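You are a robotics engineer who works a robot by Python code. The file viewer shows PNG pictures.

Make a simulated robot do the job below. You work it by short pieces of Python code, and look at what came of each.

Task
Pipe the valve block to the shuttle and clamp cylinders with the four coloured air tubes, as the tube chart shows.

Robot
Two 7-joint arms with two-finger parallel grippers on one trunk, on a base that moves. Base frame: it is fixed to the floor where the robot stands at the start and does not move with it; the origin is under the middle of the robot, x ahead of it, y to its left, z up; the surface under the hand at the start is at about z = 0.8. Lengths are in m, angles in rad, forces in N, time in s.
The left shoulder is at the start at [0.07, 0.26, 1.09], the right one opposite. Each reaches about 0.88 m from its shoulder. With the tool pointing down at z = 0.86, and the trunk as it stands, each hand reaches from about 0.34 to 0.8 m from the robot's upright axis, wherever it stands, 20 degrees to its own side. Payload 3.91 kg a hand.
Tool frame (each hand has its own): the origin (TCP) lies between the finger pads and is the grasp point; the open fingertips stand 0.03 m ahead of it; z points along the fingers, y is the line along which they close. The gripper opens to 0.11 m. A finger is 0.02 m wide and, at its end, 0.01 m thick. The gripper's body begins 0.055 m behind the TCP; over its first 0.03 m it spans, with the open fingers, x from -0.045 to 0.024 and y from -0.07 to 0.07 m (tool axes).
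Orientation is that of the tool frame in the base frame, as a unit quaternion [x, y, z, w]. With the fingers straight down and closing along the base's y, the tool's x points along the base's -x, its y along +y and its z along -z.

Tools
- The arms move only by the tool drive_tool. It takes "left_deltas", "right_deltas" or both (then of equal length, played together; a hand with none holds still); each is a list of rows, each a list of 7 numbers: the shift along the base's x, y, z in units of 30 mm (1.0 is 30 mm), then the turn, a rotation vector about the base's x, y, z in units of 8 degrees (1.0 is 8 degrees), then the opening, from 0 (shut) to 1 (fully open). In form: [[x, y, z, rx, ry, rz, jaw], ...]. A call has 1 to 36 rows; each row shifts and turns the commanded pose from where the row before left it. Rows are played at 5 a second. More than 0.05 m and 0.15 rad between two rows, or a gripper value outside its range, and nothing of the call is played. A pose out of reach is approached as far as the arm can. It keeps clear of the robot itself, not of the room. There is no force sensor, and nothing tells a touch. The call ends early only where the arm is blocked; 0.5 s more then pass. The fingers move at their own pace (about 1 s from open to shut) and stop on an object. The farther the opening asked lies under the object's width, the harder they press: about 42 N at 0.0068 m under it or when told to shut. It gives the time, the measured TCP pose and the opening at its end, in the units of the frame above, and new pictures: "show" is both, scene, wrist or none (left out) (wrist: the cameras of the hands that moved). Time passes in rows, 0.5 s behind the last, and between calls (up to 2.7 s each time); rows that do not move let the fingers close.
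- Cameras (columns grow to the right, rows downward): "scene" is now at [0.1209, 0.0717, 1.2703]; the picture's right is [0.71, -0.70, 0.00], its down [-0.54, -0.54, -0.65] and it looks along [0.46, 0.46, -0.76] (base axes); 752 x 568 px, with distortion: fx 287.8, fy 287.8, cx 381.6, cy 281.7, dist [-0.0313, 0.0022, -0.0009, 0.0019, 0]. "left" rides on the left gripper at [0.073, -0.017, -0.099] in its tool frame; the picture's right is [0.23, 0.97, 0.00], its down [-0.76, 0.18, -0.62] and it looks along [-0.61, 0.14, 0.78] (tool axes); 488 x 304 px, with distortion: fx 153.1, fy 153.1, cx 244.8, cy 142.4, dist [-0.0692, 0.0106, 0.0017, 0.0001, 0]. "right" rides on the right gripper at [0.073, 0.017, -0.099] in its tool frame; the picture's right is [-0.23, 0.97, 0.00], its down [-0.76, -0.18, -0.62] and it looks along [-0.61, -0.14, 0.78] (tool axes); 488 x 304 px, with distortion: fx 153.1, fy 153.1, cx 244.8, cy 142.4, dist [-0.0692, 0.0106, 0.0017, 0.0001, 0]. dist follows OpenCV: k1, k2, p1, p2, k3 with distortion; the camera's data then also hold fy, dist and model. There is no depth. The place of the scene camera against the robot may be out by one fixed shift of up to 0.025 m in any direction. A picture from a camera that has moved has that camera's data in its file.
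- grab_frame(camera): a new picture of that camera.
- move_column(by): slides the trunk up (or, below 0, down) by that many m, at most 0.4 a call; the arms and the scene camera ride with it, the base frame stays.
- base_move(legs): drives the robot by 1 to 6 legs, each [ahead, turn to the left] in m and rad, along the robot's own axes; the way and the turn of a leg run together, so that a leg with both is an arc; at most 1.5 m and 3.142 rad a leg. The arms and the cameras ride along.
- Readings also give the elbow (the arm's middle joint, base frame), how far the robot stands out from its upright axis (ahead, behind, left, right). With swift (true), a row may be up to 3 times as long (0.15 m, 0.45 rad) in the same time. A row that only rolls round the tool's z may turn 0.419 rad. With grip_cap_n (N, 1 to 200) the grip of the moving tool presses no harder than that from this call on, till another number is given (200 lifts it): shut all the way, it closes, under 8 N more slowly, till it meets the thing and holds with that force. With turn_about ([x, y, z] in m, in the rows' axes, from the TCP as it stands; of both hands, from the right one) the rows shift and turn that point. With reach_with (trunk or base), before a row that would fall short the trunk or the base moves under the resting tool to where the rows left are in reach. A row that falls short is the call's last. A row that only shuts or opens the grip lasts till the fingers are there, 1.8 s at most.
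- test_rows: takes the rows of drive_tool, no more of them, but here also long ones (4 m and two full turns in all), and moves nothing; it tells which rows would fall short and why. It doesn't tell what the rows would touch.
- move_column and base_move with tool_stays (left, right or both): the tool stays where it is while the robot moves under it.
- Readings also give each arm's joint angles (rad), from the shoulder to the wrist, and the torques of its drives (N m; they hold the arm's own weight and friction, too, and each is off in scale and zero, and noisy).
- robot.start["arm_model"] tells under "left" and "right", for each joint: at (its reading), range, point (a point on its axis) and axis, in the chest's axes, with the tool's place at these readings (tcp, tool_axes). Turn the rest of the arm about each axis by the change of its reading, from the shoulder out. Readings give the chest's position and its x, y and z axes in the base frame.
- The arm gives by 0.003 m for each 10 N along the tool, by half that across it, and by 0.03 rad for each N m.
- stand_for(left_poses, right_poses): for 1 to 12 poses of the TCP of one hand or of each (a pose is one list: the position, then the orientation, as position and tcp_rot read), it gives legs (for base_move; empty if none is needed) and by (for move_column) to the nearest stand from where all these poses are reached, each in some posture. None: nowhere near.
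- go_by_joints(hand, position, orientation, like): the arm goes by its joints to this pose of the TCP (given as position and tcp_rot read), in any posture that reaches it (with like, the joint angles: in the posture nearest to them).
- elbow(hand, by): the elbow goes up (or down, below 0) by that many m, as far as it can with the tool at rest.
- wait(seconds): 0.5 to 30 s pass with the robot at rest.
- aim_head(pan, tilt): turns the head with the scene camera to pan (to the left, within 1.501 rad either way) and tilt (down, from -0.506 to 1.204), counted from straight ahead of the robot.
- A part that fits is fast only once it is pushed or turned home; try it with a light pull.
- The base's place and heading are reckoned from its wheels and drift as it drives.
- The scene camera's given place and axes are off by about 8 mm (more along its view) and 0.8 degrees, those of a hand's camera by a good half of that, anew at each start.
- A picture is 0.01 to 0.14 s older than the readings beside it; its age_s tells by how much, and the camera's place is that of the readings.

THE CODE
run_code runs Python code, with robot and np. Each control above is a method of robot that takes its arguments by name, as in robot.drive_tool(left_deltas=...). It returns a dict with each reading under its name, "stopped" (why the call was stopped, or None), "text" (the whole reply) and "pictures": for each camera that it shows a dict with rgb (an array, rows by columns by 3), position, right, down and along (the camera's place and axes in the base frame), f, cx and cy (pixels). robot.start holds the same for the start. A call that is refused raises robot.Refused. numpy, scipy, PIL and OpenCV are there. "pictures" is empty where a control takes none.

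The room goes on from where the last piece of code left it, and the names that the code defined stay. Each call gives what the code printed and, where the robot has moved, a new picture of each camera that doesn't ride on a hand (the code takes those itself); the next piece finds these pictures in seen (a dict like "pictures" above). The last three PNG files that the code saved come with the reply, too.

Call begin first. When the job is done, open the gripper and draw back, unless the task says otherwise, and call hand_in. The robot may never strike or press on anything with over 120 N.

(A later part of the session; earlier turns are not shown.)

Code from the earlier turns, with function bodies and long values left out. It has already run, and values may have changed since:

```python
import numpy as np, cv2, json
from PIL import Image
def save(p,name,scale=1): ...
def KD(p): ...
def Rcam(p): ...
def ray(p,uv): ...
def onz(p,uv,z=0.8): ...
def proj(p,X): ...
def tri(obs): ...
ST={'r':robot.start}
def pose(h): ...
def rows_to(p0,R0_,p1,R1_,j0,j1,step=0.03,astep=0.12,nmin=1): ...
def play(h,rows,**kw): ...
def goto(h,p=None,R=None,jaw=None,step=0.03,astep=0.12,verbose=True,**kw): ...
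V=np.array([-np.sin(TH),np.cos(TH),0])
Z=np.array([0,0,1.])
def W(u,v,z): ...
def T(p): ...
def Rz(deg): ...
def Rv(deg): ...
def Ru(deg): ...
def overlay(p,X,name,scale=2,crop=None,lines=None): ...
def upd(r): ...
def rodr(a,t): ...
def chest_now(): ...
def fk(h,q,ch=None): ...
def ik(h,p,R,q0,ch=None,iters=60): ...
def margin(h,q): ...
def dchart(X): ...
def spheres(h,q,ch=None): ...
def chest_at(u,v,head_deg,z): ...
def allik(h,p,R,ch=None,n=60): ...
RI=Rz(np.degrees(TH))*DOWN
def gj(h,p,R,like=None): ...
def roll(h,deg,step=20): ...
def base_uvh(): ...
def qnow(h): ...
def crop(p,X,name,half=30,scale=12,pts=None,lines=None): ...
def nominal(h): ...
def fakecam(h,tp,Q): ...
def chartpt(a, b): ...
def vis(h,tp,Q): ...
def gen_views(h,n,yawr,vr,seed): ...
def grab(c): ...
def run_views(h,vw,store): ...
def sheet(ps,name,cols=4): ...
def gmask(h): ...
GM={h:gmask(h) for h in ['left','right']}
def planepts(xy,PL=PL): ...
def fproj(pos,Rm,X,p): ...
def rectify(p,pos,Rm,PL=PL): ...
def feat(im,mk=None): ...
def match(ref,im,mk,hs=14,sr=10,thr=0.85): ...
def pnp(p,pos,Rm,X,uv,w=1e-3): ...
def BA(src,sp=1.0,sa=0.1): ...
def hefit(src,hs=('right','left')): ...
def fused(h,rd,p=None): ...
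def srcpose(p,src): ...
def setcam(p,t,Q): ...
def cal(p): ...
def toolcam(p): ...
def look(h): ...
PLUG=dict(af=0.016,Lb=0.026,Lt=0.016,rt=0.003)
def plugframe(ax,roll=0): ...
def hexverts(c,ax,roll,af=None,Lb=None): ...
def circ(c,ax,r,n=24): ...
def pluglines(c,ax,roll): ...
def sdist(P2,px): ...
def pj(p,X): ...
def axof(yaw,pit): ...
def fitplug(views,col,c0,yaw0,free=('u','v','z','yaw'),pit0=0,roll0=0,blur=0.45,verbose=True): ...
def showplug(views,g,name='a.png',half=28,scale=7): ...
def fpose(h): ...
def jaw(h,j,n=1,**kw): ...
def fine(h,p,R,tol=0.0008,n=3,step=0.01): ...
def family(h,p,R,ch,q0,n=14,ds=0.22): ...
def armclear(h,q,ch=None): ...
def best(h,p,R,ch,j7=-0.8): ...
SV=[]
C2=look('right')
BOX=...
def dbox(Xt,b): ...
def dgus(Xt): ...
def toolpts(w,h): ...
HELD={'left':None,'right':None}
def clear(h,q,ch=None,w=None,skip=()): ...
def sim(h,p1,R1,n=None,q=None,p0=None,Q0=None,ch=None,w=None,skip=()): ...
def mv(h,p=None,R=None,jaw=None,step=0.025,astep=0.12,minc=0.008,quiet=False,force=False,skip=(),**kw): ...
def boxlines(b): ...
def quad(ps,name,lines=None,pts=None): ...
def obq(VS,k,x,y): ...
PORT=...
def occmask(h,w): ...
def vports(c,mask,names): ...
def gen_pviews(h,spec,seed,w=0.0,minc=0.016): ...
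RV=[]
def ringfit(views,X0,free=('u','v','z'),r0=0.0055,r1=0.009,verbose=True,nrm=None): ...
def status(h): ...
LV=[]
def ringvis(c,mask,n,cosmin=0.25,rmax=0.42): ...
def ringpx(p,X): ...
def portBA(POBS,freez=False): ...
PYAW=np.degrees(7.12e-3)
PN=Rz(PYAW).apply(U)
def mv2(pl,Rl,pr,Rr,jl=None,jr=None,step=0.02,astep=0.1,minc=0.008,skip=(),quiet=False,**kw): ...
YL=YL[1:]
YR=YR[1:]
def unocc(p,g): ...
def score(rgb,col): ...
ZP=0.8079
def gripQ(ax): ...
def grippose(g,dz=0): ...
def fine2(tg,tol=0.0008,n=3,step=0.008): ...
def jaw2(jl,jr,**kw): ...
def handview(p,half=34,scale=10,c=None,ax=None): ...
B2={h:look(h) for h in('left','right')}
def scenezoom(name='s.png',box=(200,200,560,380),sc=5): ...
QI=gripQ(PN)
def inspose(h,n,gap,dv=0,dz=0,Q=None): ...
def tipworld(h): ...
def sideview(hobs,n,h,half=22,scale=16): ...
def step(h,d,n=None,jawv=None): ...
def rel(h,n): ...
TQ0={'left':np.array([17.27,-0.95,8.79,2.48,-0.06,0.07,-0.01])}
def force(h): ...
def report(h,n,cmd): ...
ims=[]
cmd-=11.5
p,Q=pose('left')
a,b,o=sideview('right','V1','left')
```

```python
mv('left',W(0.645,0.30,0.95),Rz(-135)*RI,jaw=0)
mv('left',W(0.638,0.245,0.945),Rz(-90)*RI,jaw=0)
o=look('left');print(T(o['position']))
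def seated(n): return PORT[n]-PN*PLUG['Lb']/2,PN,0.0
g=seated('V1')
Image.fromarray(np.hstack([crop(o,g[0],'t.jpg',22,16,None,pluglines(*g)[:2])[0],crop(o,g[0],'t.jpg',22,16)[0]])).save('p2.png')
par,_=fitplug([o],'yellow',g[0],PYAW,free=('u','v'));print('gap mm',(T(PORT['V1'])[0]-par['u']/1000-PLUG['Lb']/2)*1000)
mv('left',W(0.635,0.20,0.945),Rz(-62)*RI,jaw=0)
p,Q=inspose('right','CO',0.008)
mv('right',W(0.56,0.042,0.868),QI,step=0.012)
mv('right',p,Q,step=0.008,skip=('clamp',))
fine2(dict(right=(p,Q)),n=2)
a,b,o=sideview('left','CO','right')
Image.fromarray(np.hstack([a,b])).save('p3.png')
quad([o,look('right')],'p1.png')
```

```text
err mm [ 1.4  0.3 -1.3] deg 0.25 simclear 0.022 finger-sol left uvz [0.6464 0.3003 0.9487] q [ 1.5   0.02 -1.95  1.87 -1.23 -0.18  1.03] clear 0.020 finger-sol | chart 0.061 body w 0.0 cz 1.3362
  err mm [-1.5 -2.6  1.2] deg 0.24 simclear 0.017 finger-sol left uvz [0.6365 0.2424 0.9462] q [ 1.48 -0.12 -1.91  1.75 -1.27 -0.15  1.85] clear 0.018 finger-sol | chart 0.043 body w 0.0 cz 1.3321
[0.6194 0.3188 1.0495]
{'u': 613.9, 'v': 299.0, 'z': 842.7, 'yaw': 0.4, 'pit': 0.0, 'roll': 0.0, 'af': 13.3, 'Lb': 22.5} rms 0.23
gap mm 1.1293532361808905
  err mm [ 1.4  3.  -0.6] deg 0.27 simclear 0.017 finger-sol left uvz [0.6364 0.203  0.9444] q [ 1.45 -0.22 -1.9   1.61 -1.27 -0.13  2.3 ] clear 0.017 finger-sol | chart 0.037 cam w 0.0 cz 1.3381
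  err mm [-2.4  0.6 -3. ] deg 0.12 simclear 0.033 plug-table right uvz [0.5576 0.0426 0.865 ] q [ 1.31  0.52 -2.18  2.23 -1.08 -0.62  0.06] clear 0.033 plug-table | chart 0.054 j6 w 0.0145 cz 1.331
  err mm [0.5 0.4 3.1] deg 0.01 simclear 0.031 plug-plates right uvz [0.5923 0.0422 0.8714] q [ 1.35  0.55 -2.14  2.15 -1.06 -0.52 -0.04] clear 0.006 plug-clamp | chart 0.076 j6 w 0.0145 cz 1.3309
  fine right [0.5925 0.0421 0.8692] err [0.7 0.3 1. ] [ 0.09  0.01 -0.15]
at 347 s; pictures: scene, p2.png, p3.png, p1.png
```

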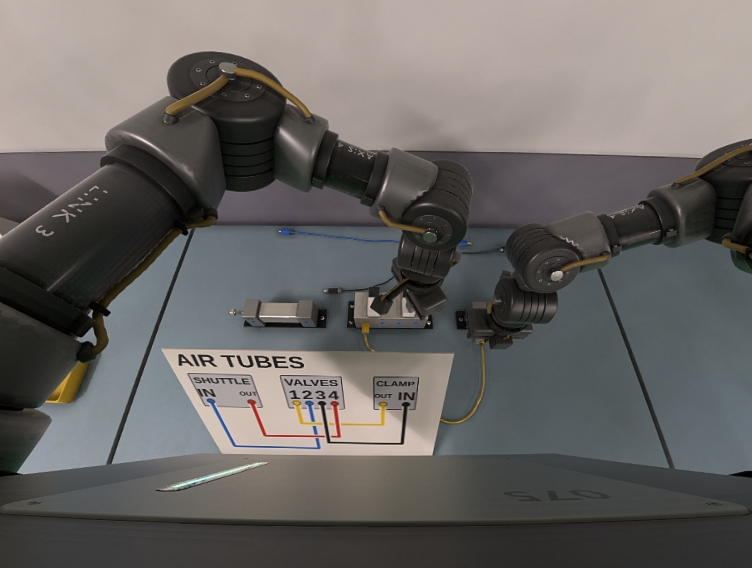

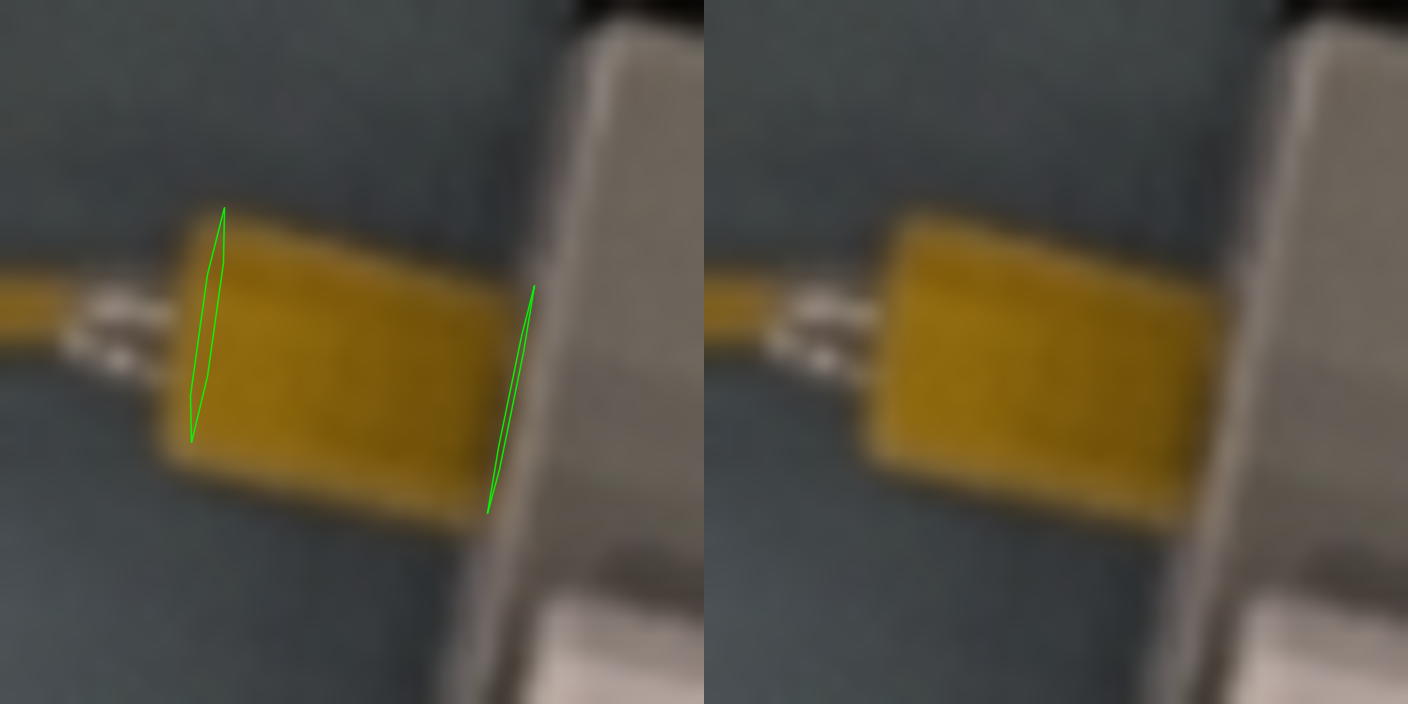

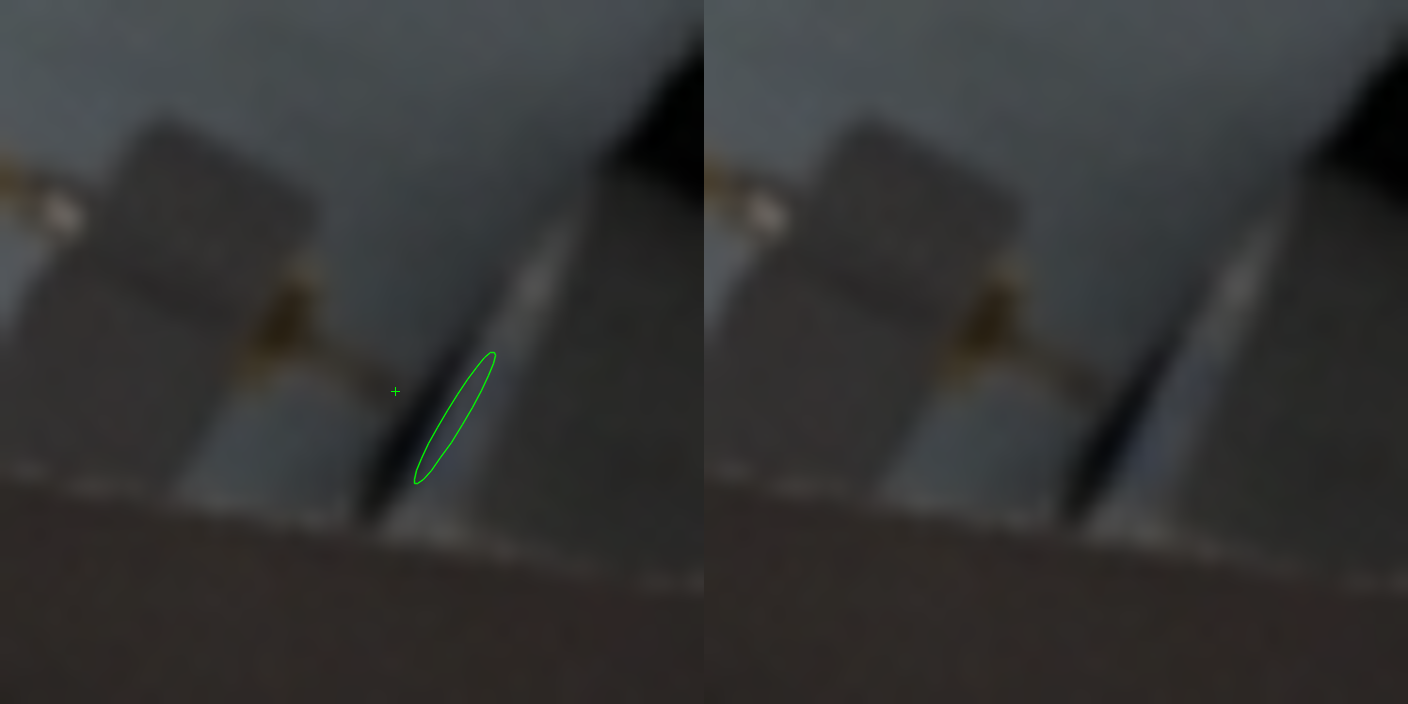

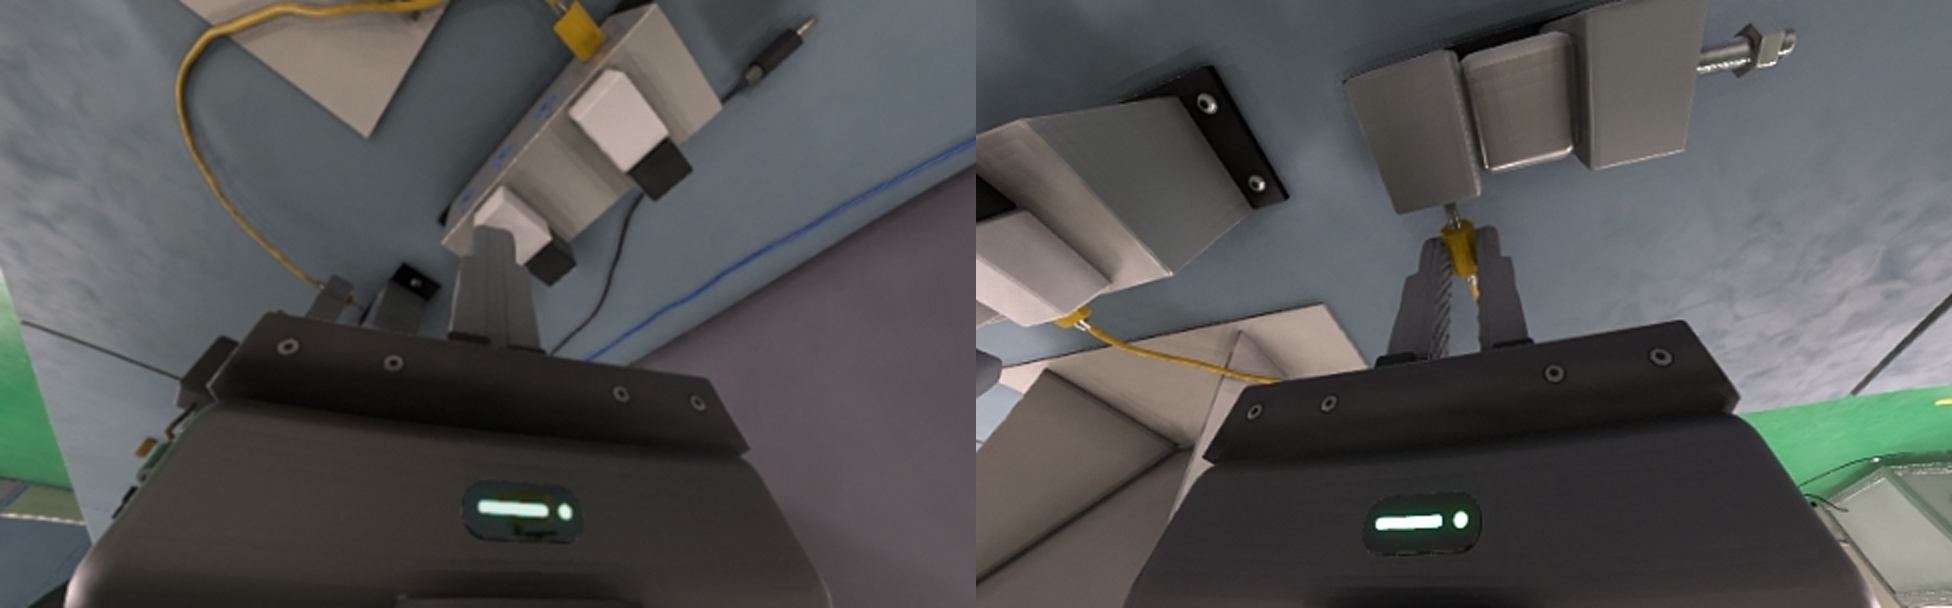

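```python
def insert(h,n,obs=None,fmax=19):
    ims=[]
    d,_=rel(h,n);cmd=d[0]
    step(h,PN*0.003);cmd+=3
    d1,_=rel(h,n);e=(d[1:]+d1[1:])/2
    corr=-V*e[0]/1000+Z*(0.2-e[1])/1000 if np.abs(e).max()>0.5 else np.zeros(3)
    step(h,PN*(-2.5-cmd)/1000+corr);cmd=-2.5
    TQ0[h]=np.array(ST['r'][h+'_joint torques']);report(h,n,cmd)
    ok=False
    for i in range(13):
        step(h,PN*0.003);cmd+=3;d,fa=report(h,n,cmd)
        if obs: ims.append(sideview(obs,n,h,20,6)[1])
        if d[0]<4 and fa>11: print('MISSED');step(h,-PN*(cmd+6)/1000);cmd=-6;report(h,n,cmd);break
        if fa>fmax: ok=d[0]>10;break
    if ims:
        ims=ims[-12:]
        while len(ims)%6: ims.append(np.zeros_like(ims[0]))
        Image.fromarray(np.vstack([np.hstack(ims[i:i+6]) for i in range(0,len(ims),6)])).save('p2.png')
    return ok,cmd,d[0]
def tug(h,n,cmd,depth):
    # light pull (about 3-4 N), then press home again and ease off
    for tgt in(depth+1,depth-2.5):
        step(h,PN*(tgt-cmd)/1000);cmd=tgt;d,fa=report(h,n,cmd)
    for tgt in(depth+9,depth+2.5):
        step(h,PN*(tgt-cmd)/1000);cmd=tgt;d,fa=report(h,n,cmd)
    return cmd
ok,cmd,dep=insert('right','CO','left');print(ok)
```

```text
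cmd -2.5 tip [-3.4  0.3  0.2] rot [ 0.1   0.   -0.08] w 0.0145 F [0. 0. 0.] Fax 0.0
cmd 0.5 tip [0.3 0.4 0.3] rot [ 0.1   0.01 -0.06] w 0.0145 F [-0.4 -0.5  1.7] Fax -0.2
cmd 3.5 tip [ 1.5  0.  -0.6] rot [-0.01  0.3   0.04] w 0.0145 F [1.9 0.2 2.5] Fax 2.4
cmd 6.5 tip [ 4.   0.3 -0.8] rot [0.08 0.25 0.03] w 0.0145 F [ 3.8 -0.6  1.8] Fax 4.4
cmd 9.5 tip [ 6.5  0.5 -0.9] rot [-0.02  0.42 -0.05] w 0.0145 F [ 3.5 -0.1  3.1] Fax 3.6
cmd 12.5 tip [ 7.9  0.6 -0.7] rot [0.09 0.56 0.01] w 0.0145 F [ 6.3 -0.8  3. ] Fax 6.4
cmd 15.5 tip [ 9.2  0.  -1.2] rot [-0.05  0.85 -0.02] w 0.0145 F [10.1  0.5  3.1] Fax 10.3
cmd 18.5 tip [12.7 -0.5 -0.9] rot [-0.16  0.72 -0.  ] w 0.0145 F [9.6 0.4 4.9] Fax 10.4
cmd 21.5 tip [13.4 -0.1 -0.2] rot [-0.13  0.77  0.08] w 0.0145 F [13.1  0.4  2.6] Fax 13.3
cmd 24.5 tip [13.2  0.3 -0.5] rot [-0.13  1.14  0.1 ] w 0.0145 F [18.3  0.1  1.1] Fax 17.8
cmd 27.5 tip [12.8  0.3 -0.7] rot [-0.13  1.4   0.21] w 0.0145 F [22.2  0.5  1.3] Fax 21.9
True
at 355 s; pictures: scene, p2.png
```

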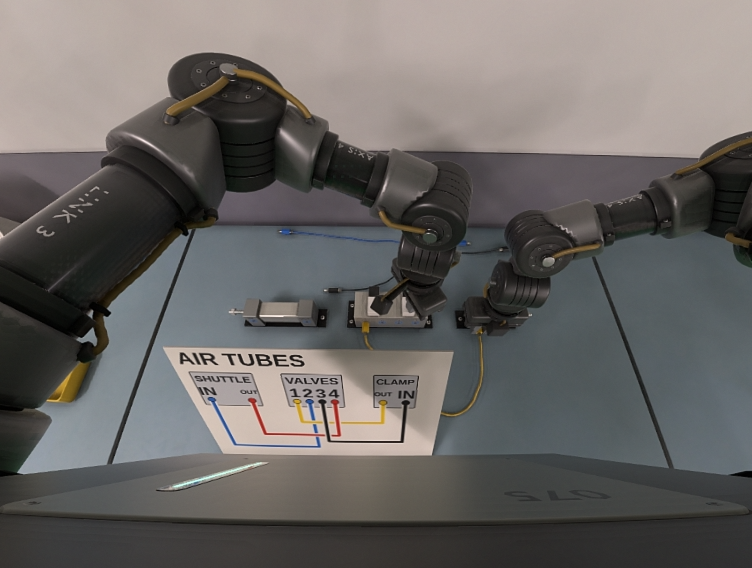

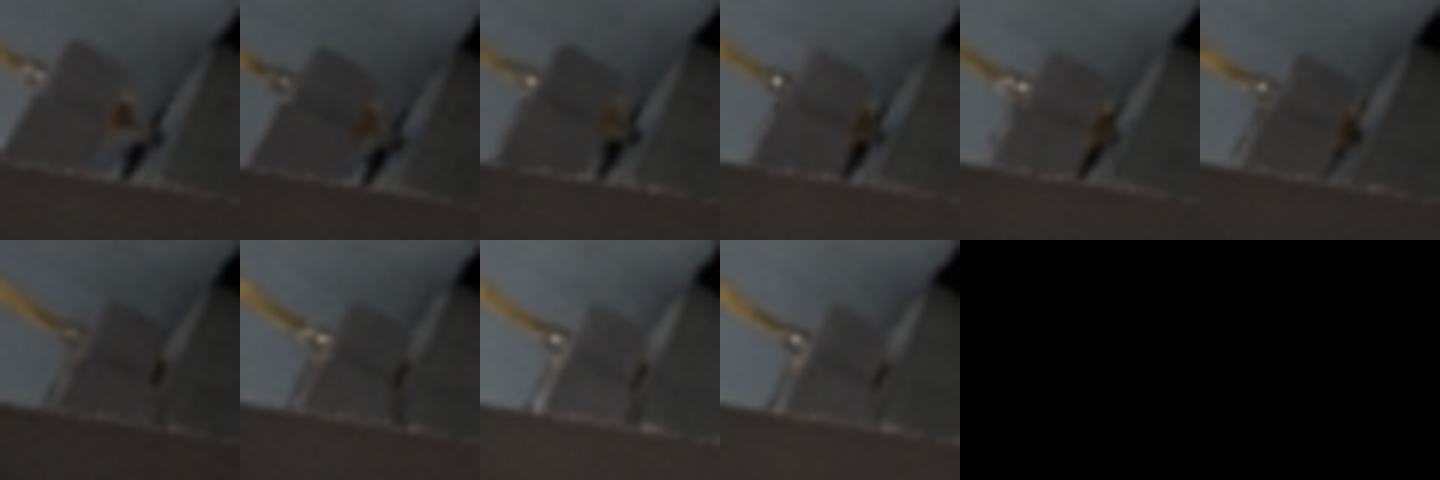

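```python
cmd=tug('right','CO',cmd,13.0)
def release(h,up=0.08,j=0.24):
    jaw(h,j);HELD[h]=None;p,Q=pose(h)
    step(h,Z*0.02-PN*0.001,5)
    mv(h,p+W(-0.001,0,up),Q,step=0.015,skip=('valve','sol','clamp','shut'))
release('right')
mv2(W(0.68,0.40,1.0),Rz(-90)*RI,W(0.63,0.06,0.945),Rz(100)*RI,0.3,0)
mv('right',W(0.638,0.11,0.90),Rz(90)*RI,step=0.012)
mv('right',W(0.638,0.11,0.865),Rz(90)*RI,step=0.012)
o=look('right');print(T(o['position']))
g=seated('CO')
Image.fromarray(np.hstack([crop(o,g[0],'t.jpg',30,12,None,pluglines(*g)[:2])[0],crop(o,g[0],'t.jpg',30,12)[0]])).save('p2.png')
par,_=fitplug([o],'yellow',g[0],PYAW,free=('u','v','Lb'))
```

```text
cmd 14.0 tip [13.3  0.4  0.2] rot [-0.13  0.21 -0.07] w 0.0145 F [1.5 0.7 4.5] Fax 2.4
cmd 10.5 tip [12.1  0.6 -0.3] rot [-0.14 -0.26 -0.08] w 0.0145 F [-6.7  1.9  5.6] Fax -5.4
cmd 22.0 tip [13.5  0.5 -0.3] rot [-0.1   0.97  0.07] w 0.0145 F [14.   1.4  3.6] Fax 14.3
cmd 15.5 tip [12.8  0.2 -0.8] rot [-0.1   0.55  0.01] w 0.0145 F [4.1 1.7 4.3] Fax 5.1
right width 0.0266
  err mm [-1.1  0.2  1.3] deg 0.11 simclear 0.060 finger-plates right uvz [0.6138 0.0448 0.9499] q [ 1.55  0.55 -2.1   2.28 -1.16 -0.36  0.1 ] clear 0.048 finger-clamp | chart 0.079 body w 0.0266 cz 1.3357
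  err [ 1.6 -0.8  0.6] sim 0.020 finger-sol left uvz [0.6816 0.3992 1.0006] q [ 1.64  0.3  -1.95  2.02 -1.21 -0.09  1.67] clear 0.097 finger-shut | chart 0.084 body w 0.0332 cz 1.3373
  err [ 2.1 -0.8  1.2] sim 0.042 finger-clamp right uvz [0.6321 0.0592 0.9462] q [ 1.52  0.52 -2.05  2.2  -1.17 -0.34  1.46] clear 0.043 finger-clamp | chart 0.087 body w 0.0 cz 1.3373
  err mm [-3.3 -0.  -0.4] deg 0.26 simclear 0.023 finger-clamp right uvz [0.6347 0.11   0.8996] q [ 1.4   0.37 -2.04  2.03 -1.16 -0.37  1.63] clear 0.039 finger-clamp | chart 0.073 body w 0.0 cz 1.3373
  err mm [ 1.5  0.4 -1. ] deg 0.30 simclear 0.026 finger-plates right uvz [0.6395 0.1104 0.864 ] q [ 1.34  0.36 -2.07  1.94 -1.09 -0.41  1.56] clear 0.026 finger-plates | chart 0.085 j6 w 0.0 cz 1.3346
[0.6183 0.0334 0.9665]
{'u': 615.8, 'v': 41.3, 'z': 842.7, 'yaw': 0.4, 'pit': 0.0, 'roll': 0.0, 'af': 13.3, 'Lb': 23.4} rms 0.28
at 370 s; pictures: scene, p2.png
```

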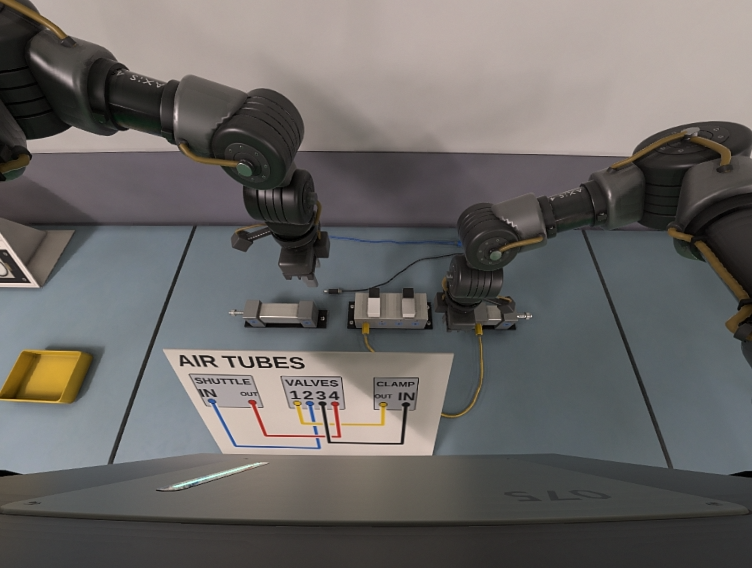

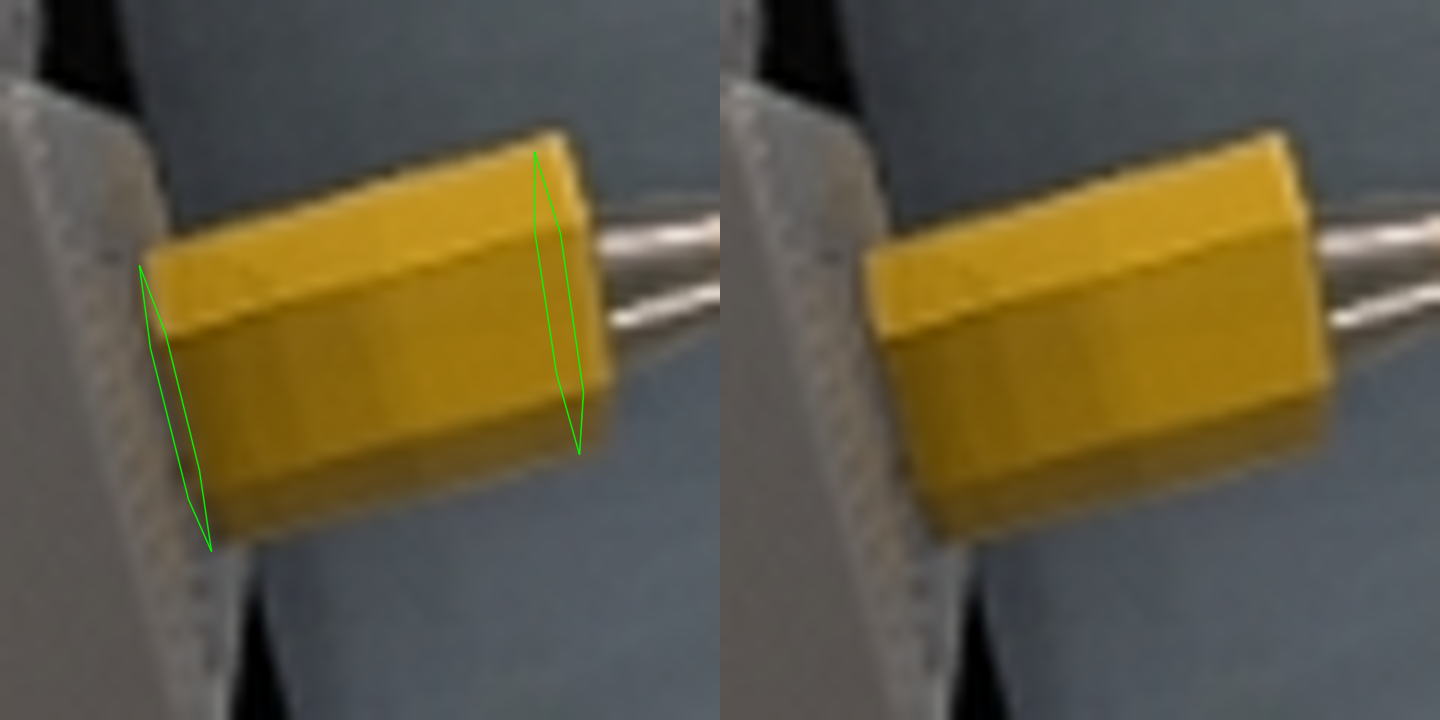

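```python
mv('right',W(0.64,0.11,0.96),Rz(90)*RI,step=0.02)
mv2(W(0.73,0.385,0.95),Rz(-90)*RI,W(0.80,-0.07,0.96),Rz(100)*RI,0.4,0.4)
KL=[look('left')];KR=[look('right')]
quad(KL+KR,'p1.png',None,[W(0.725,0.385,ZP),W(0.85,-0.07,ZP)])
```

```text
err mm [-1.3  2.4 -1.1] deg 0.19 simclear 0.037 finger-plates right uvz [0.6387 0.1124 0.9589] q [ 1.53  0.38 -1.99  2.15 -1.22 -0.27  1.75] clear 0.059 body-chart | chart 0.050 body w 0.0 cz 1.337
  err [ 0.6 -0.3 -0.8] sim 0.057 finger-shut left uvz [0.7306 0.3847 0.9492] q [ 1.54  0.24 -1.99  1.73 -1.15 -0.1   1.46] clear 0.057 finger-shut | chart 0.132 body w 0.044 cz 1.3373
  err [ 1.1 -1.3  2.1] sim 0.056 finger-clamp right uvz [ 0.8011 -0.0713  0.9621] q [ 1.6   0.69 -2.05  1.55 -1.1   0.04  0.71] clear 0.058 body-wall | chart 0.291 upper w 0.0439 cz 1.3373
at 375 s; pictures: scene, p1.png
```

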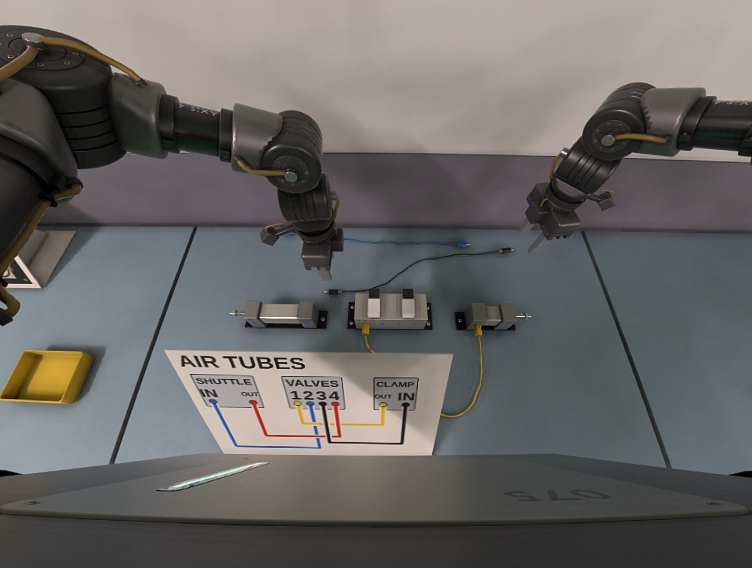

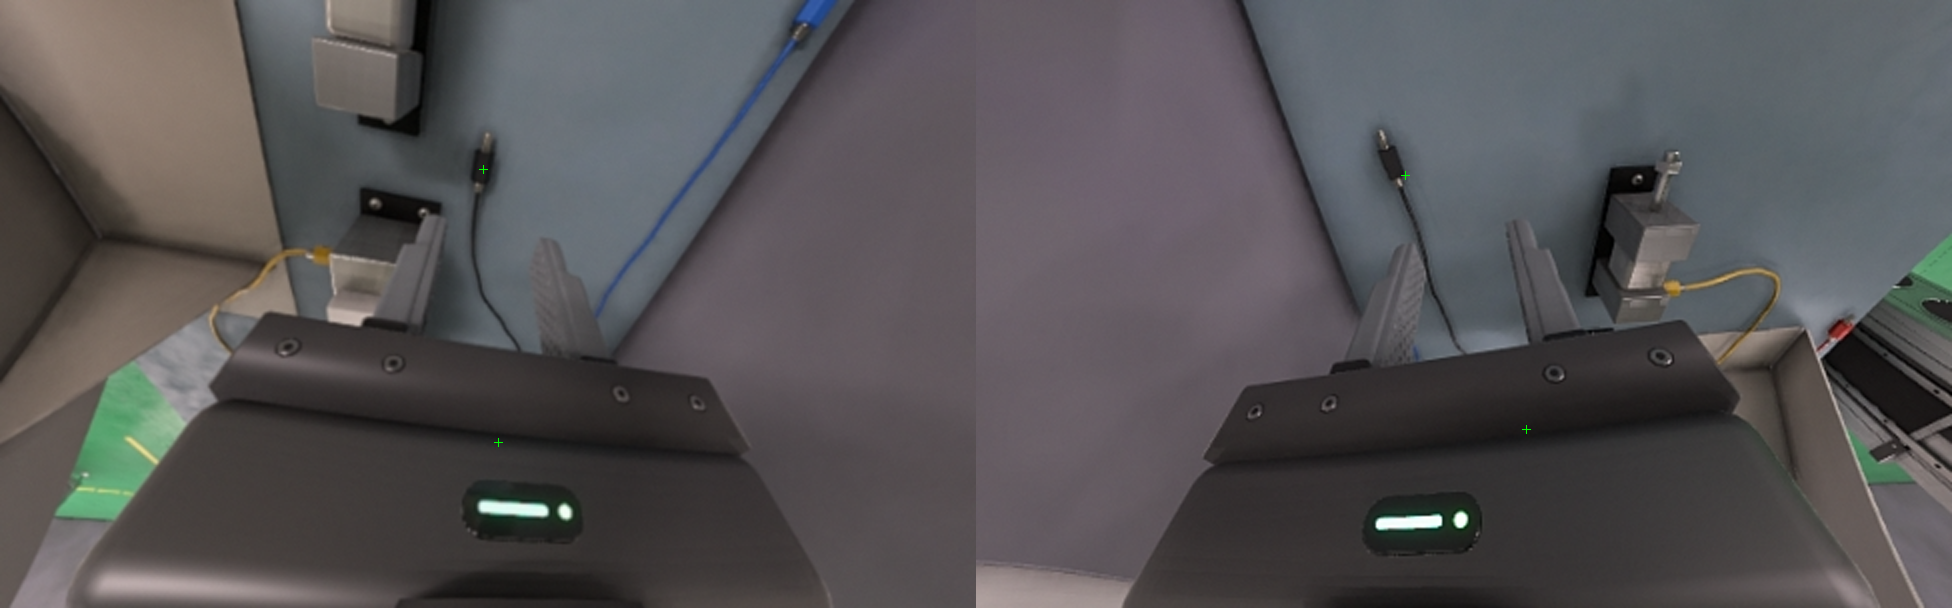

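```python
VSW=SV+[C2]+RV[:5]+LV[:3]+YL+YR+KL+KR+list(B2.values())
def wallscore(uw,zb,per=False):
    out=[]
    for p in VSW:
        v=np.linspace(-1.2,1.8,120);X=np.array([W(uw-0.0071*(vv-0.244),vv,zb) for vv in v]);Xc=(X-p['position'])@Rcam(p)
        ok=(Xc[:,2]>0.02)&(np.hypot(Xc[:,0],Xc[:,1])<2.1*Xc[:,2]);X=X[ok]
        if len(X)==0:continue
        a=pj(p,X+Z*0.003);b=pj(p,X-Z*0.003);m=(a.min(1)>1)&(a[:,0]<486)&(a[:,1]<302)&(b.min(1)>1)&(b[:,0]<486)&(b[:,1]<302)
        a=a[m];b=b[m]
        if len(a)==0:continue
        m=GM[p['cam']][a[:,1].astype(int),a[:,0].astype(int)]==0;a=a[m].astype(np.float32);b=b[m].astype(np.float32)
        if len(a)==0:continue
        g=p.setdefault('gray',np.asarray(p['rgb'],np.float32).mean(2))
        out.append((cv2.remap(g,a[:,:1],a[:,1:],1)-cv2.remap(g,b[:,:1],b[:,1:],1)).sum())
    return out if per else sum(out)
us=np.arange(0.92,1.03,0.005);zs=np.arange(0.94,1.1,0.004)
Sg=np.array([[wallscore(u_,z_) for z_ in zs] for u_ in us])
for i,u_ in enumerate(us): print(round(u_,3),round(zs[Sg[i].argmax()],3),int(Sg[i].max()))
for p,uv in[(KR[0],((1241-976)/2,2)),(KR[0],((1359-976)/2,310/2)),(KL[0],(852/2,2)),(KL[0],(617/2,355/2))]: print('edge',T(onz(p,uv,0.801)))
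```

```text
0.92 1.048 1899
0.925 1.048 1779
0.93 1.052 1694
0.935 1.052 2117
0.94 1.052 2213
0.945 1.052 2166
0.95 1.052 1893
0.955 1.056 1605
0.96 1.056 1540
0.965 1.056 1540
0.97 1.056 1372
0.975 1.056 1363
0.98 1.056 1349
0.985 1.056 1232
0.99 1.056 1107
0.995 1.06 1263
1.0 1.06 1331
1.005 1.06 1335
1.01 1.06 1347
1.015 1.06 1219
1.02 1.064 1139
1.025 1.064 1339
edge [ 0.9398 -0.193   0.801 ]
edge [0.9367 0.0866 0.801 ]
edge [0.9347 0.547  0.801 ]
edge [0.946  0.1897 0.801 ]
at 375 s; pictures: none, as the robot has not moved
```

```python
tc=toolcam(KR[0])
for uv in[(709,321),(272,386),(765,402),(228,458),(757,412),(795,435),(900,606),(148,606)]:
    o,d=ray(tc,np.array(uv)/2);print(uv,'z=-.055',o+d*(-0.055-o[2])/d[2],' x=.024',o+d*(0.024-o[0])/d[0])
_sc=score
def score(rgb,col):
    if col=='black': return -np.clip(np.asarray(rgb,float).mean(2),25,62)
    return _sc(rgb,col)
mv2(W(0.727,0.365,0.89),Rz(-90)*RI,W(0.83,-0.07,0.88),Rz(100)*RI,0.4,0.4)
KL.append(look('left'));KR.append(look('right'))
mv2(W(0.727,0.385,0.87),Rz(-90)*RI,W(0.84,-0.09,0.865),Rz(100)*RI,0.33,0.4)
KL.append(look('left'));KR.append(look('right'))
pl_,gl=fitplug(KL,'black',onz(KL[0],(484/2,163/2),ZP),90,free=('u','v','yaw'));showplug(KL,gl,'p1.png',26,9)
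pr_,gr=fitplug(KR,'black',onz(KR[0],((1392-976)/2,163/2),ZP),-80,free=('u','v','yaw'));showplug(KR,gr,'p2.png',26,9)
```

```text
(709, 321) z=-.055 [ 0.0199  0.0571 -0.055 ]  x=.024 [ 0.024   0.0545 -0.0583]
(272, 386) z=-.055 [ 0.0209 -0.0562 -0.055 ]  x=.024 [ 0.024  -0.0519 -0.0576]
(765, 402) z=-.055 [-0.0226  0.0828 -0.055 ]  x=.024 [ 0.024   0.0539 -0.0769]
(228, 458) z=-.055 [-0.0195 -0.1113 -0.055 ]  x=.024 [ 0.024  -0.0522 -0.0761]
(757, 412) z=-.055 [-0.0285  0.0822 -0.055 ]  x=.024 [ 0.024   0.0517 -0.0783]
(795, 435) z=-.055 [-0.0516  0.1029 -0.055 ]  x=.024 [ 0.024   0.0547 -0.0826]
(900, 606) z=-.055 [-1.296   0.8344 -0.055 ]  x=.024 [ 0.024   0.0522 -0.1003]
(148, 606) z=-.055 [-0.8848 -1.2476 -0.055 ]  x=.024 [ 0.024  -0.0501 -0.0995]
  err [-0.9  0.5 -0.1] sim 0.027 finger-valve left uvz [0.7261 0.3655 0.8899] q [ 1.45  0.16 -2.06  1.61 -1.07 -0.14  1.42] clear 0.028 finger-valve | chart 0.148 body w 0.044 cz 1.334
  err [ 1.  -1.2 -0.2] sim 0.030 body-wall right uvz [ 0.831  -0.0712  0.8798] q [ 1.46  0.56 -2.13  1.26 -0.95  0.08  0.59] clear 0.029 body-wall | chart 0.271 upper w 0.0439 cz 1.334
  err [-0.  -0.3  0.2] sim 0.026 finger-shut left uvz [0.727  0.3847 0.8702] q [ 1.41  0.2  -2.08  1.58 -1.03 -0.16  1.37] clear 0.028 finger-shut | chart 0.158 body w 0.0359 cz 1.334
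  err [-1.2 -0.1  1.4] sim 0.020 body-wall right uvz [ 0.8388 -0.0901  0.8664] q [ 1.43  0.56 -2.14  1.17 -0.92  0.12  0.53] clear 0.022 body-wall | chart 0.268 upper w 0.0439 cz 1.334
{'u': 723.3, 'v': 387.1, 'z': 807.9, 'yaw': 93.3, 'pit': 0.0, 'roll': 0.0, 'af': 13.3, 'Lb': 22.5} rms 0.49
{'u': 859.8, 'v': -81.0, 'z': 807.9, 'yaw': -79.8, 'pit': 0.0, 'roll': 0.0, 'af': 13.3, 'Lb': 22.5} rms 0.46
at 377 s; pictures: scene, p1.png, p2.png
```

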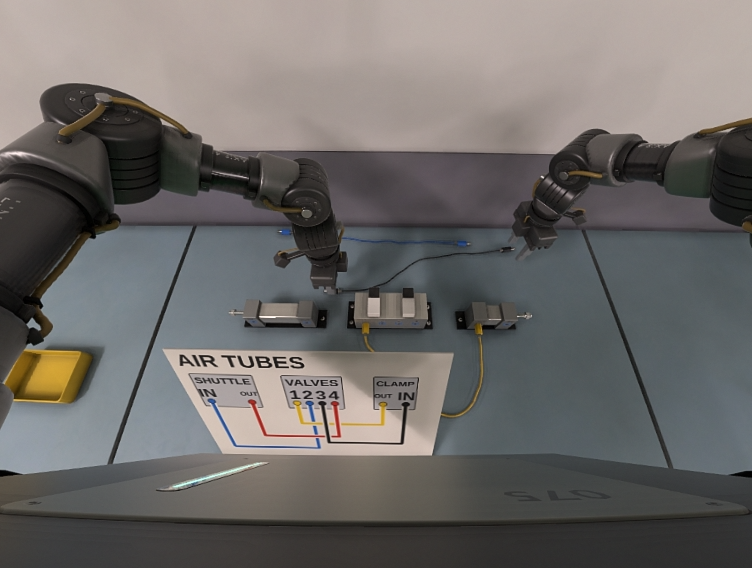

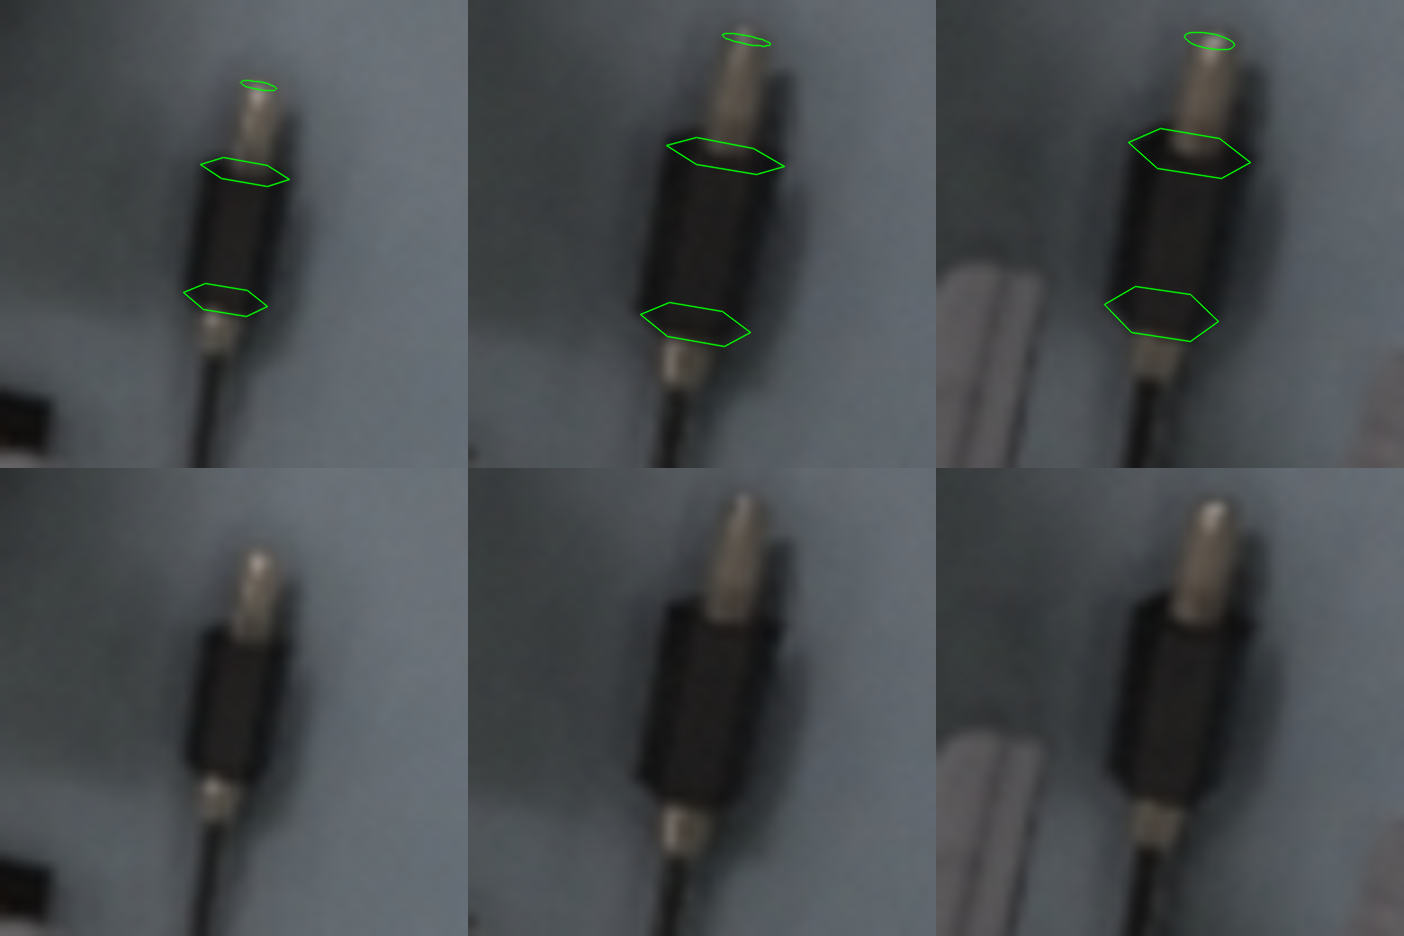

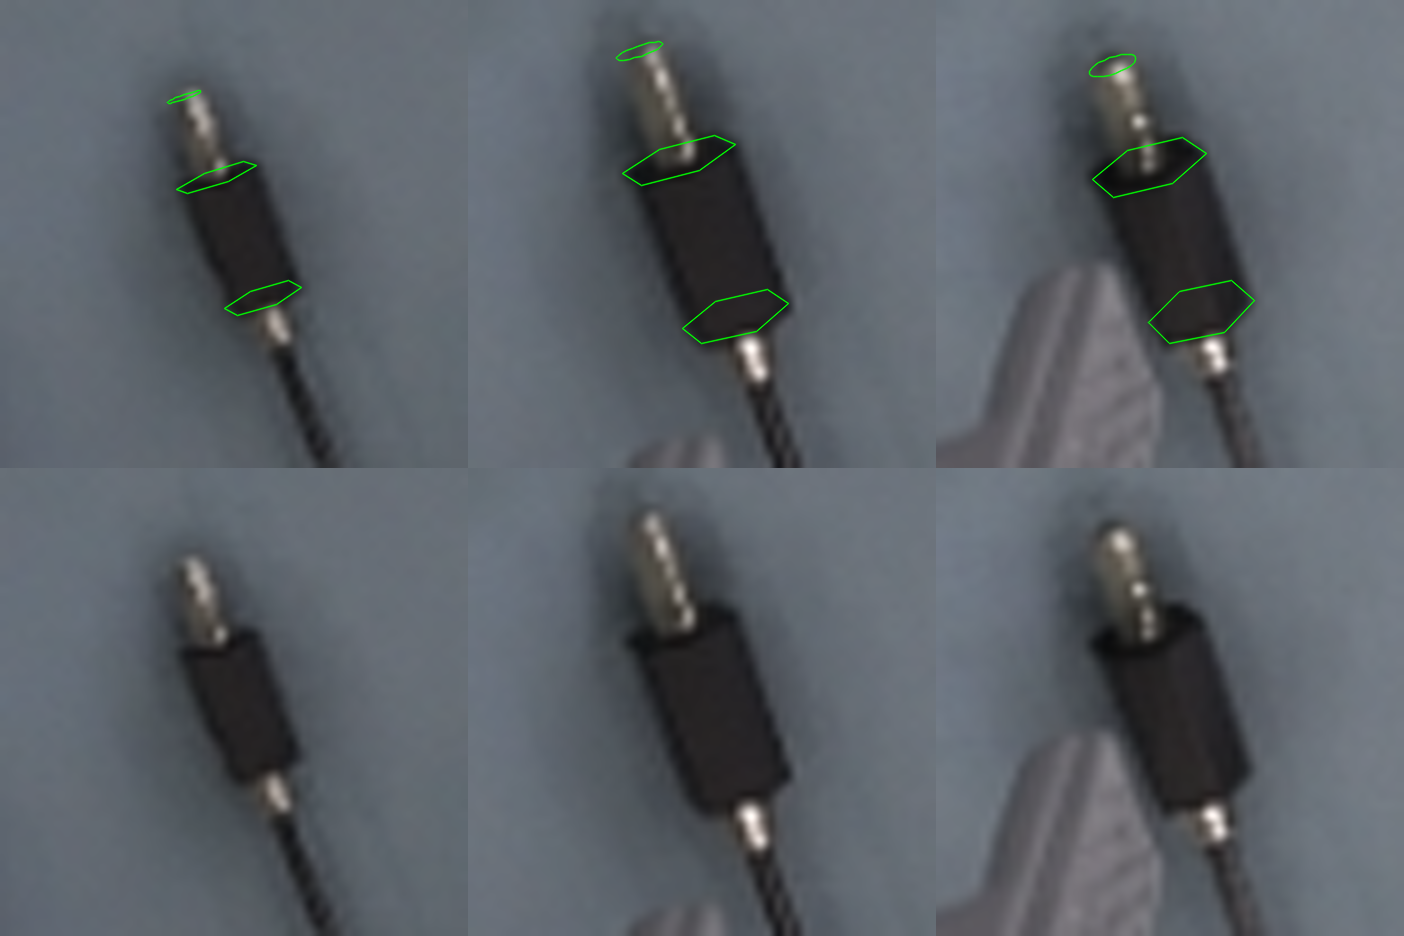

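```python
def toolpts(w,h):
    P=[];N=[];hw=max(0.059,w/2+0.02)
    for s in(1,-1):
        for x in(-.01,.01):
            for z,th in[(.03,.01),(.015,.01),(.008,.017),(-.015,.017),(-.04,.018)]:
                for y in(0,th):P.append((x,s*(w/2+y),z));N.append('finger')
    for x in(-.045,-.01,.024):
        for y in np.linspace(-hw,hw,8):
            for z in(-.055,-.085):P.append((x,y,z));N.append('body')
    for x,y in[(-.035,hw),(-.035,-hw),(.03,hw),(.03,-hw),(-.058,.025),(-.058,-.025)]:
        for z in(-.08,-.125):P.append((x,y,z));N.append('body')
    return np.array(P),N
def dbox(Xt,b):
    lo=np.array(b[0::2]);hi=np.array(b[1::2]);d=np.maximum(lo-Xt,Xt-hi)
    return np.linalg.norm(np.maximum(d,0),axis=1)+np.minimum(d.max(1),0)
BOX['wall']=(.937,1.2,-2,2,0,3)
fitplug(KR,'black',gr[0],-80,free=('u','v','yaw','af','Lb'));fitplug(KL,'black',gl[0],90,free=('u','v','yaw','af','Lb'))
def descend(gl,gr,j=0.3):
    mv2(*grippose(gl,0.03),*grippose(gr,0.03),j,j,step=0.012,minc=0.008)
    for h,g in(('left',gl),('right',gr)):
        print(h,sim(h,*grippose(g),skip=('table',))[:3])
    fine2(dict(left=grippose(gl,0.012),right=grippose(gr,0.012)),n=2)
    fine2(dict(left=grippose(gl),right=grippose(gr)),n=2)
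    B0={h:look(h) for h in('left','right')}
    for h in B0: print(h,'fused z',round(B0[h]['tcp'][2],4))
    return B0
B0=descend(gl,gr)
Image.fromarray(np.hstack([handview(B0[h]) for h in B0])).save('p1.png')
```

```text
{'u': 859.9, 'v': -81.0, 'z': 807.9, 'yaw': -79.7, 'pit': 0.0, 'roll': 0.0, 'af': 13.0, 'Lb': 23.5} rms 0.44
{'u': 723.4, 'v': 387.1, 'z': 807.9, 'yaw': 93.5, 'pit': 0.0, 'roll': 0.0, 'af': 14.2, 'Lb': 22.0} rms 0.45
  err [-1.1  0.6 -0.2] sim 0.024 finger-plates left uvz [0.7224 0.3847 0.8632] q [ 1.39  0.2  -2.08  1.57 -1.03 -0.17  1.4 ] clear 0.025 finger-plates | chart 0.159 body w 0.0329 cz 1.334
  err [0.  0.4 0.1] sim 0.013 j6-wall right uvz [ 0.8593 -0.0776  0.8635] q [ 1.41  0.48 -2.15  1.04 -0.93  0.18  0.5 ] clear 0.013 j6-wall | chart 0.257 upper w 0.0327 cz 1.334
left (True, (np.float64(-0.0034001825996848867), 'finger-plates'), np.float64(0.4552586244143868))
right (True, (np.float64(0.01278401227203356), 'j6-wall'), np.float64(0.405157191106682))
  fine left [0.7233 0.384  0.8457] err [-0.2 -0.1  0.3] [ 0.15 -0.04  0.18]
  fine right [ 0.8602 -0.0787  0.8445] err [ 0.9 -0.7 -0.9] [ 0.01 -0.06 -0.06]
  fine left [0.724  0.3837 0.8333] err [ 0.5 -0.4 -0.1] [ 0.16 -0.02 -0.39]
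  fine right [ 0.8594 -0.0782  0.8331] err [ 0.1 -0.1 -0.3] [0.15 0.02 0.05]
left fused z 0.8331
right fused z 0.8332
at 382 s; pictures: scene, p1.png
```

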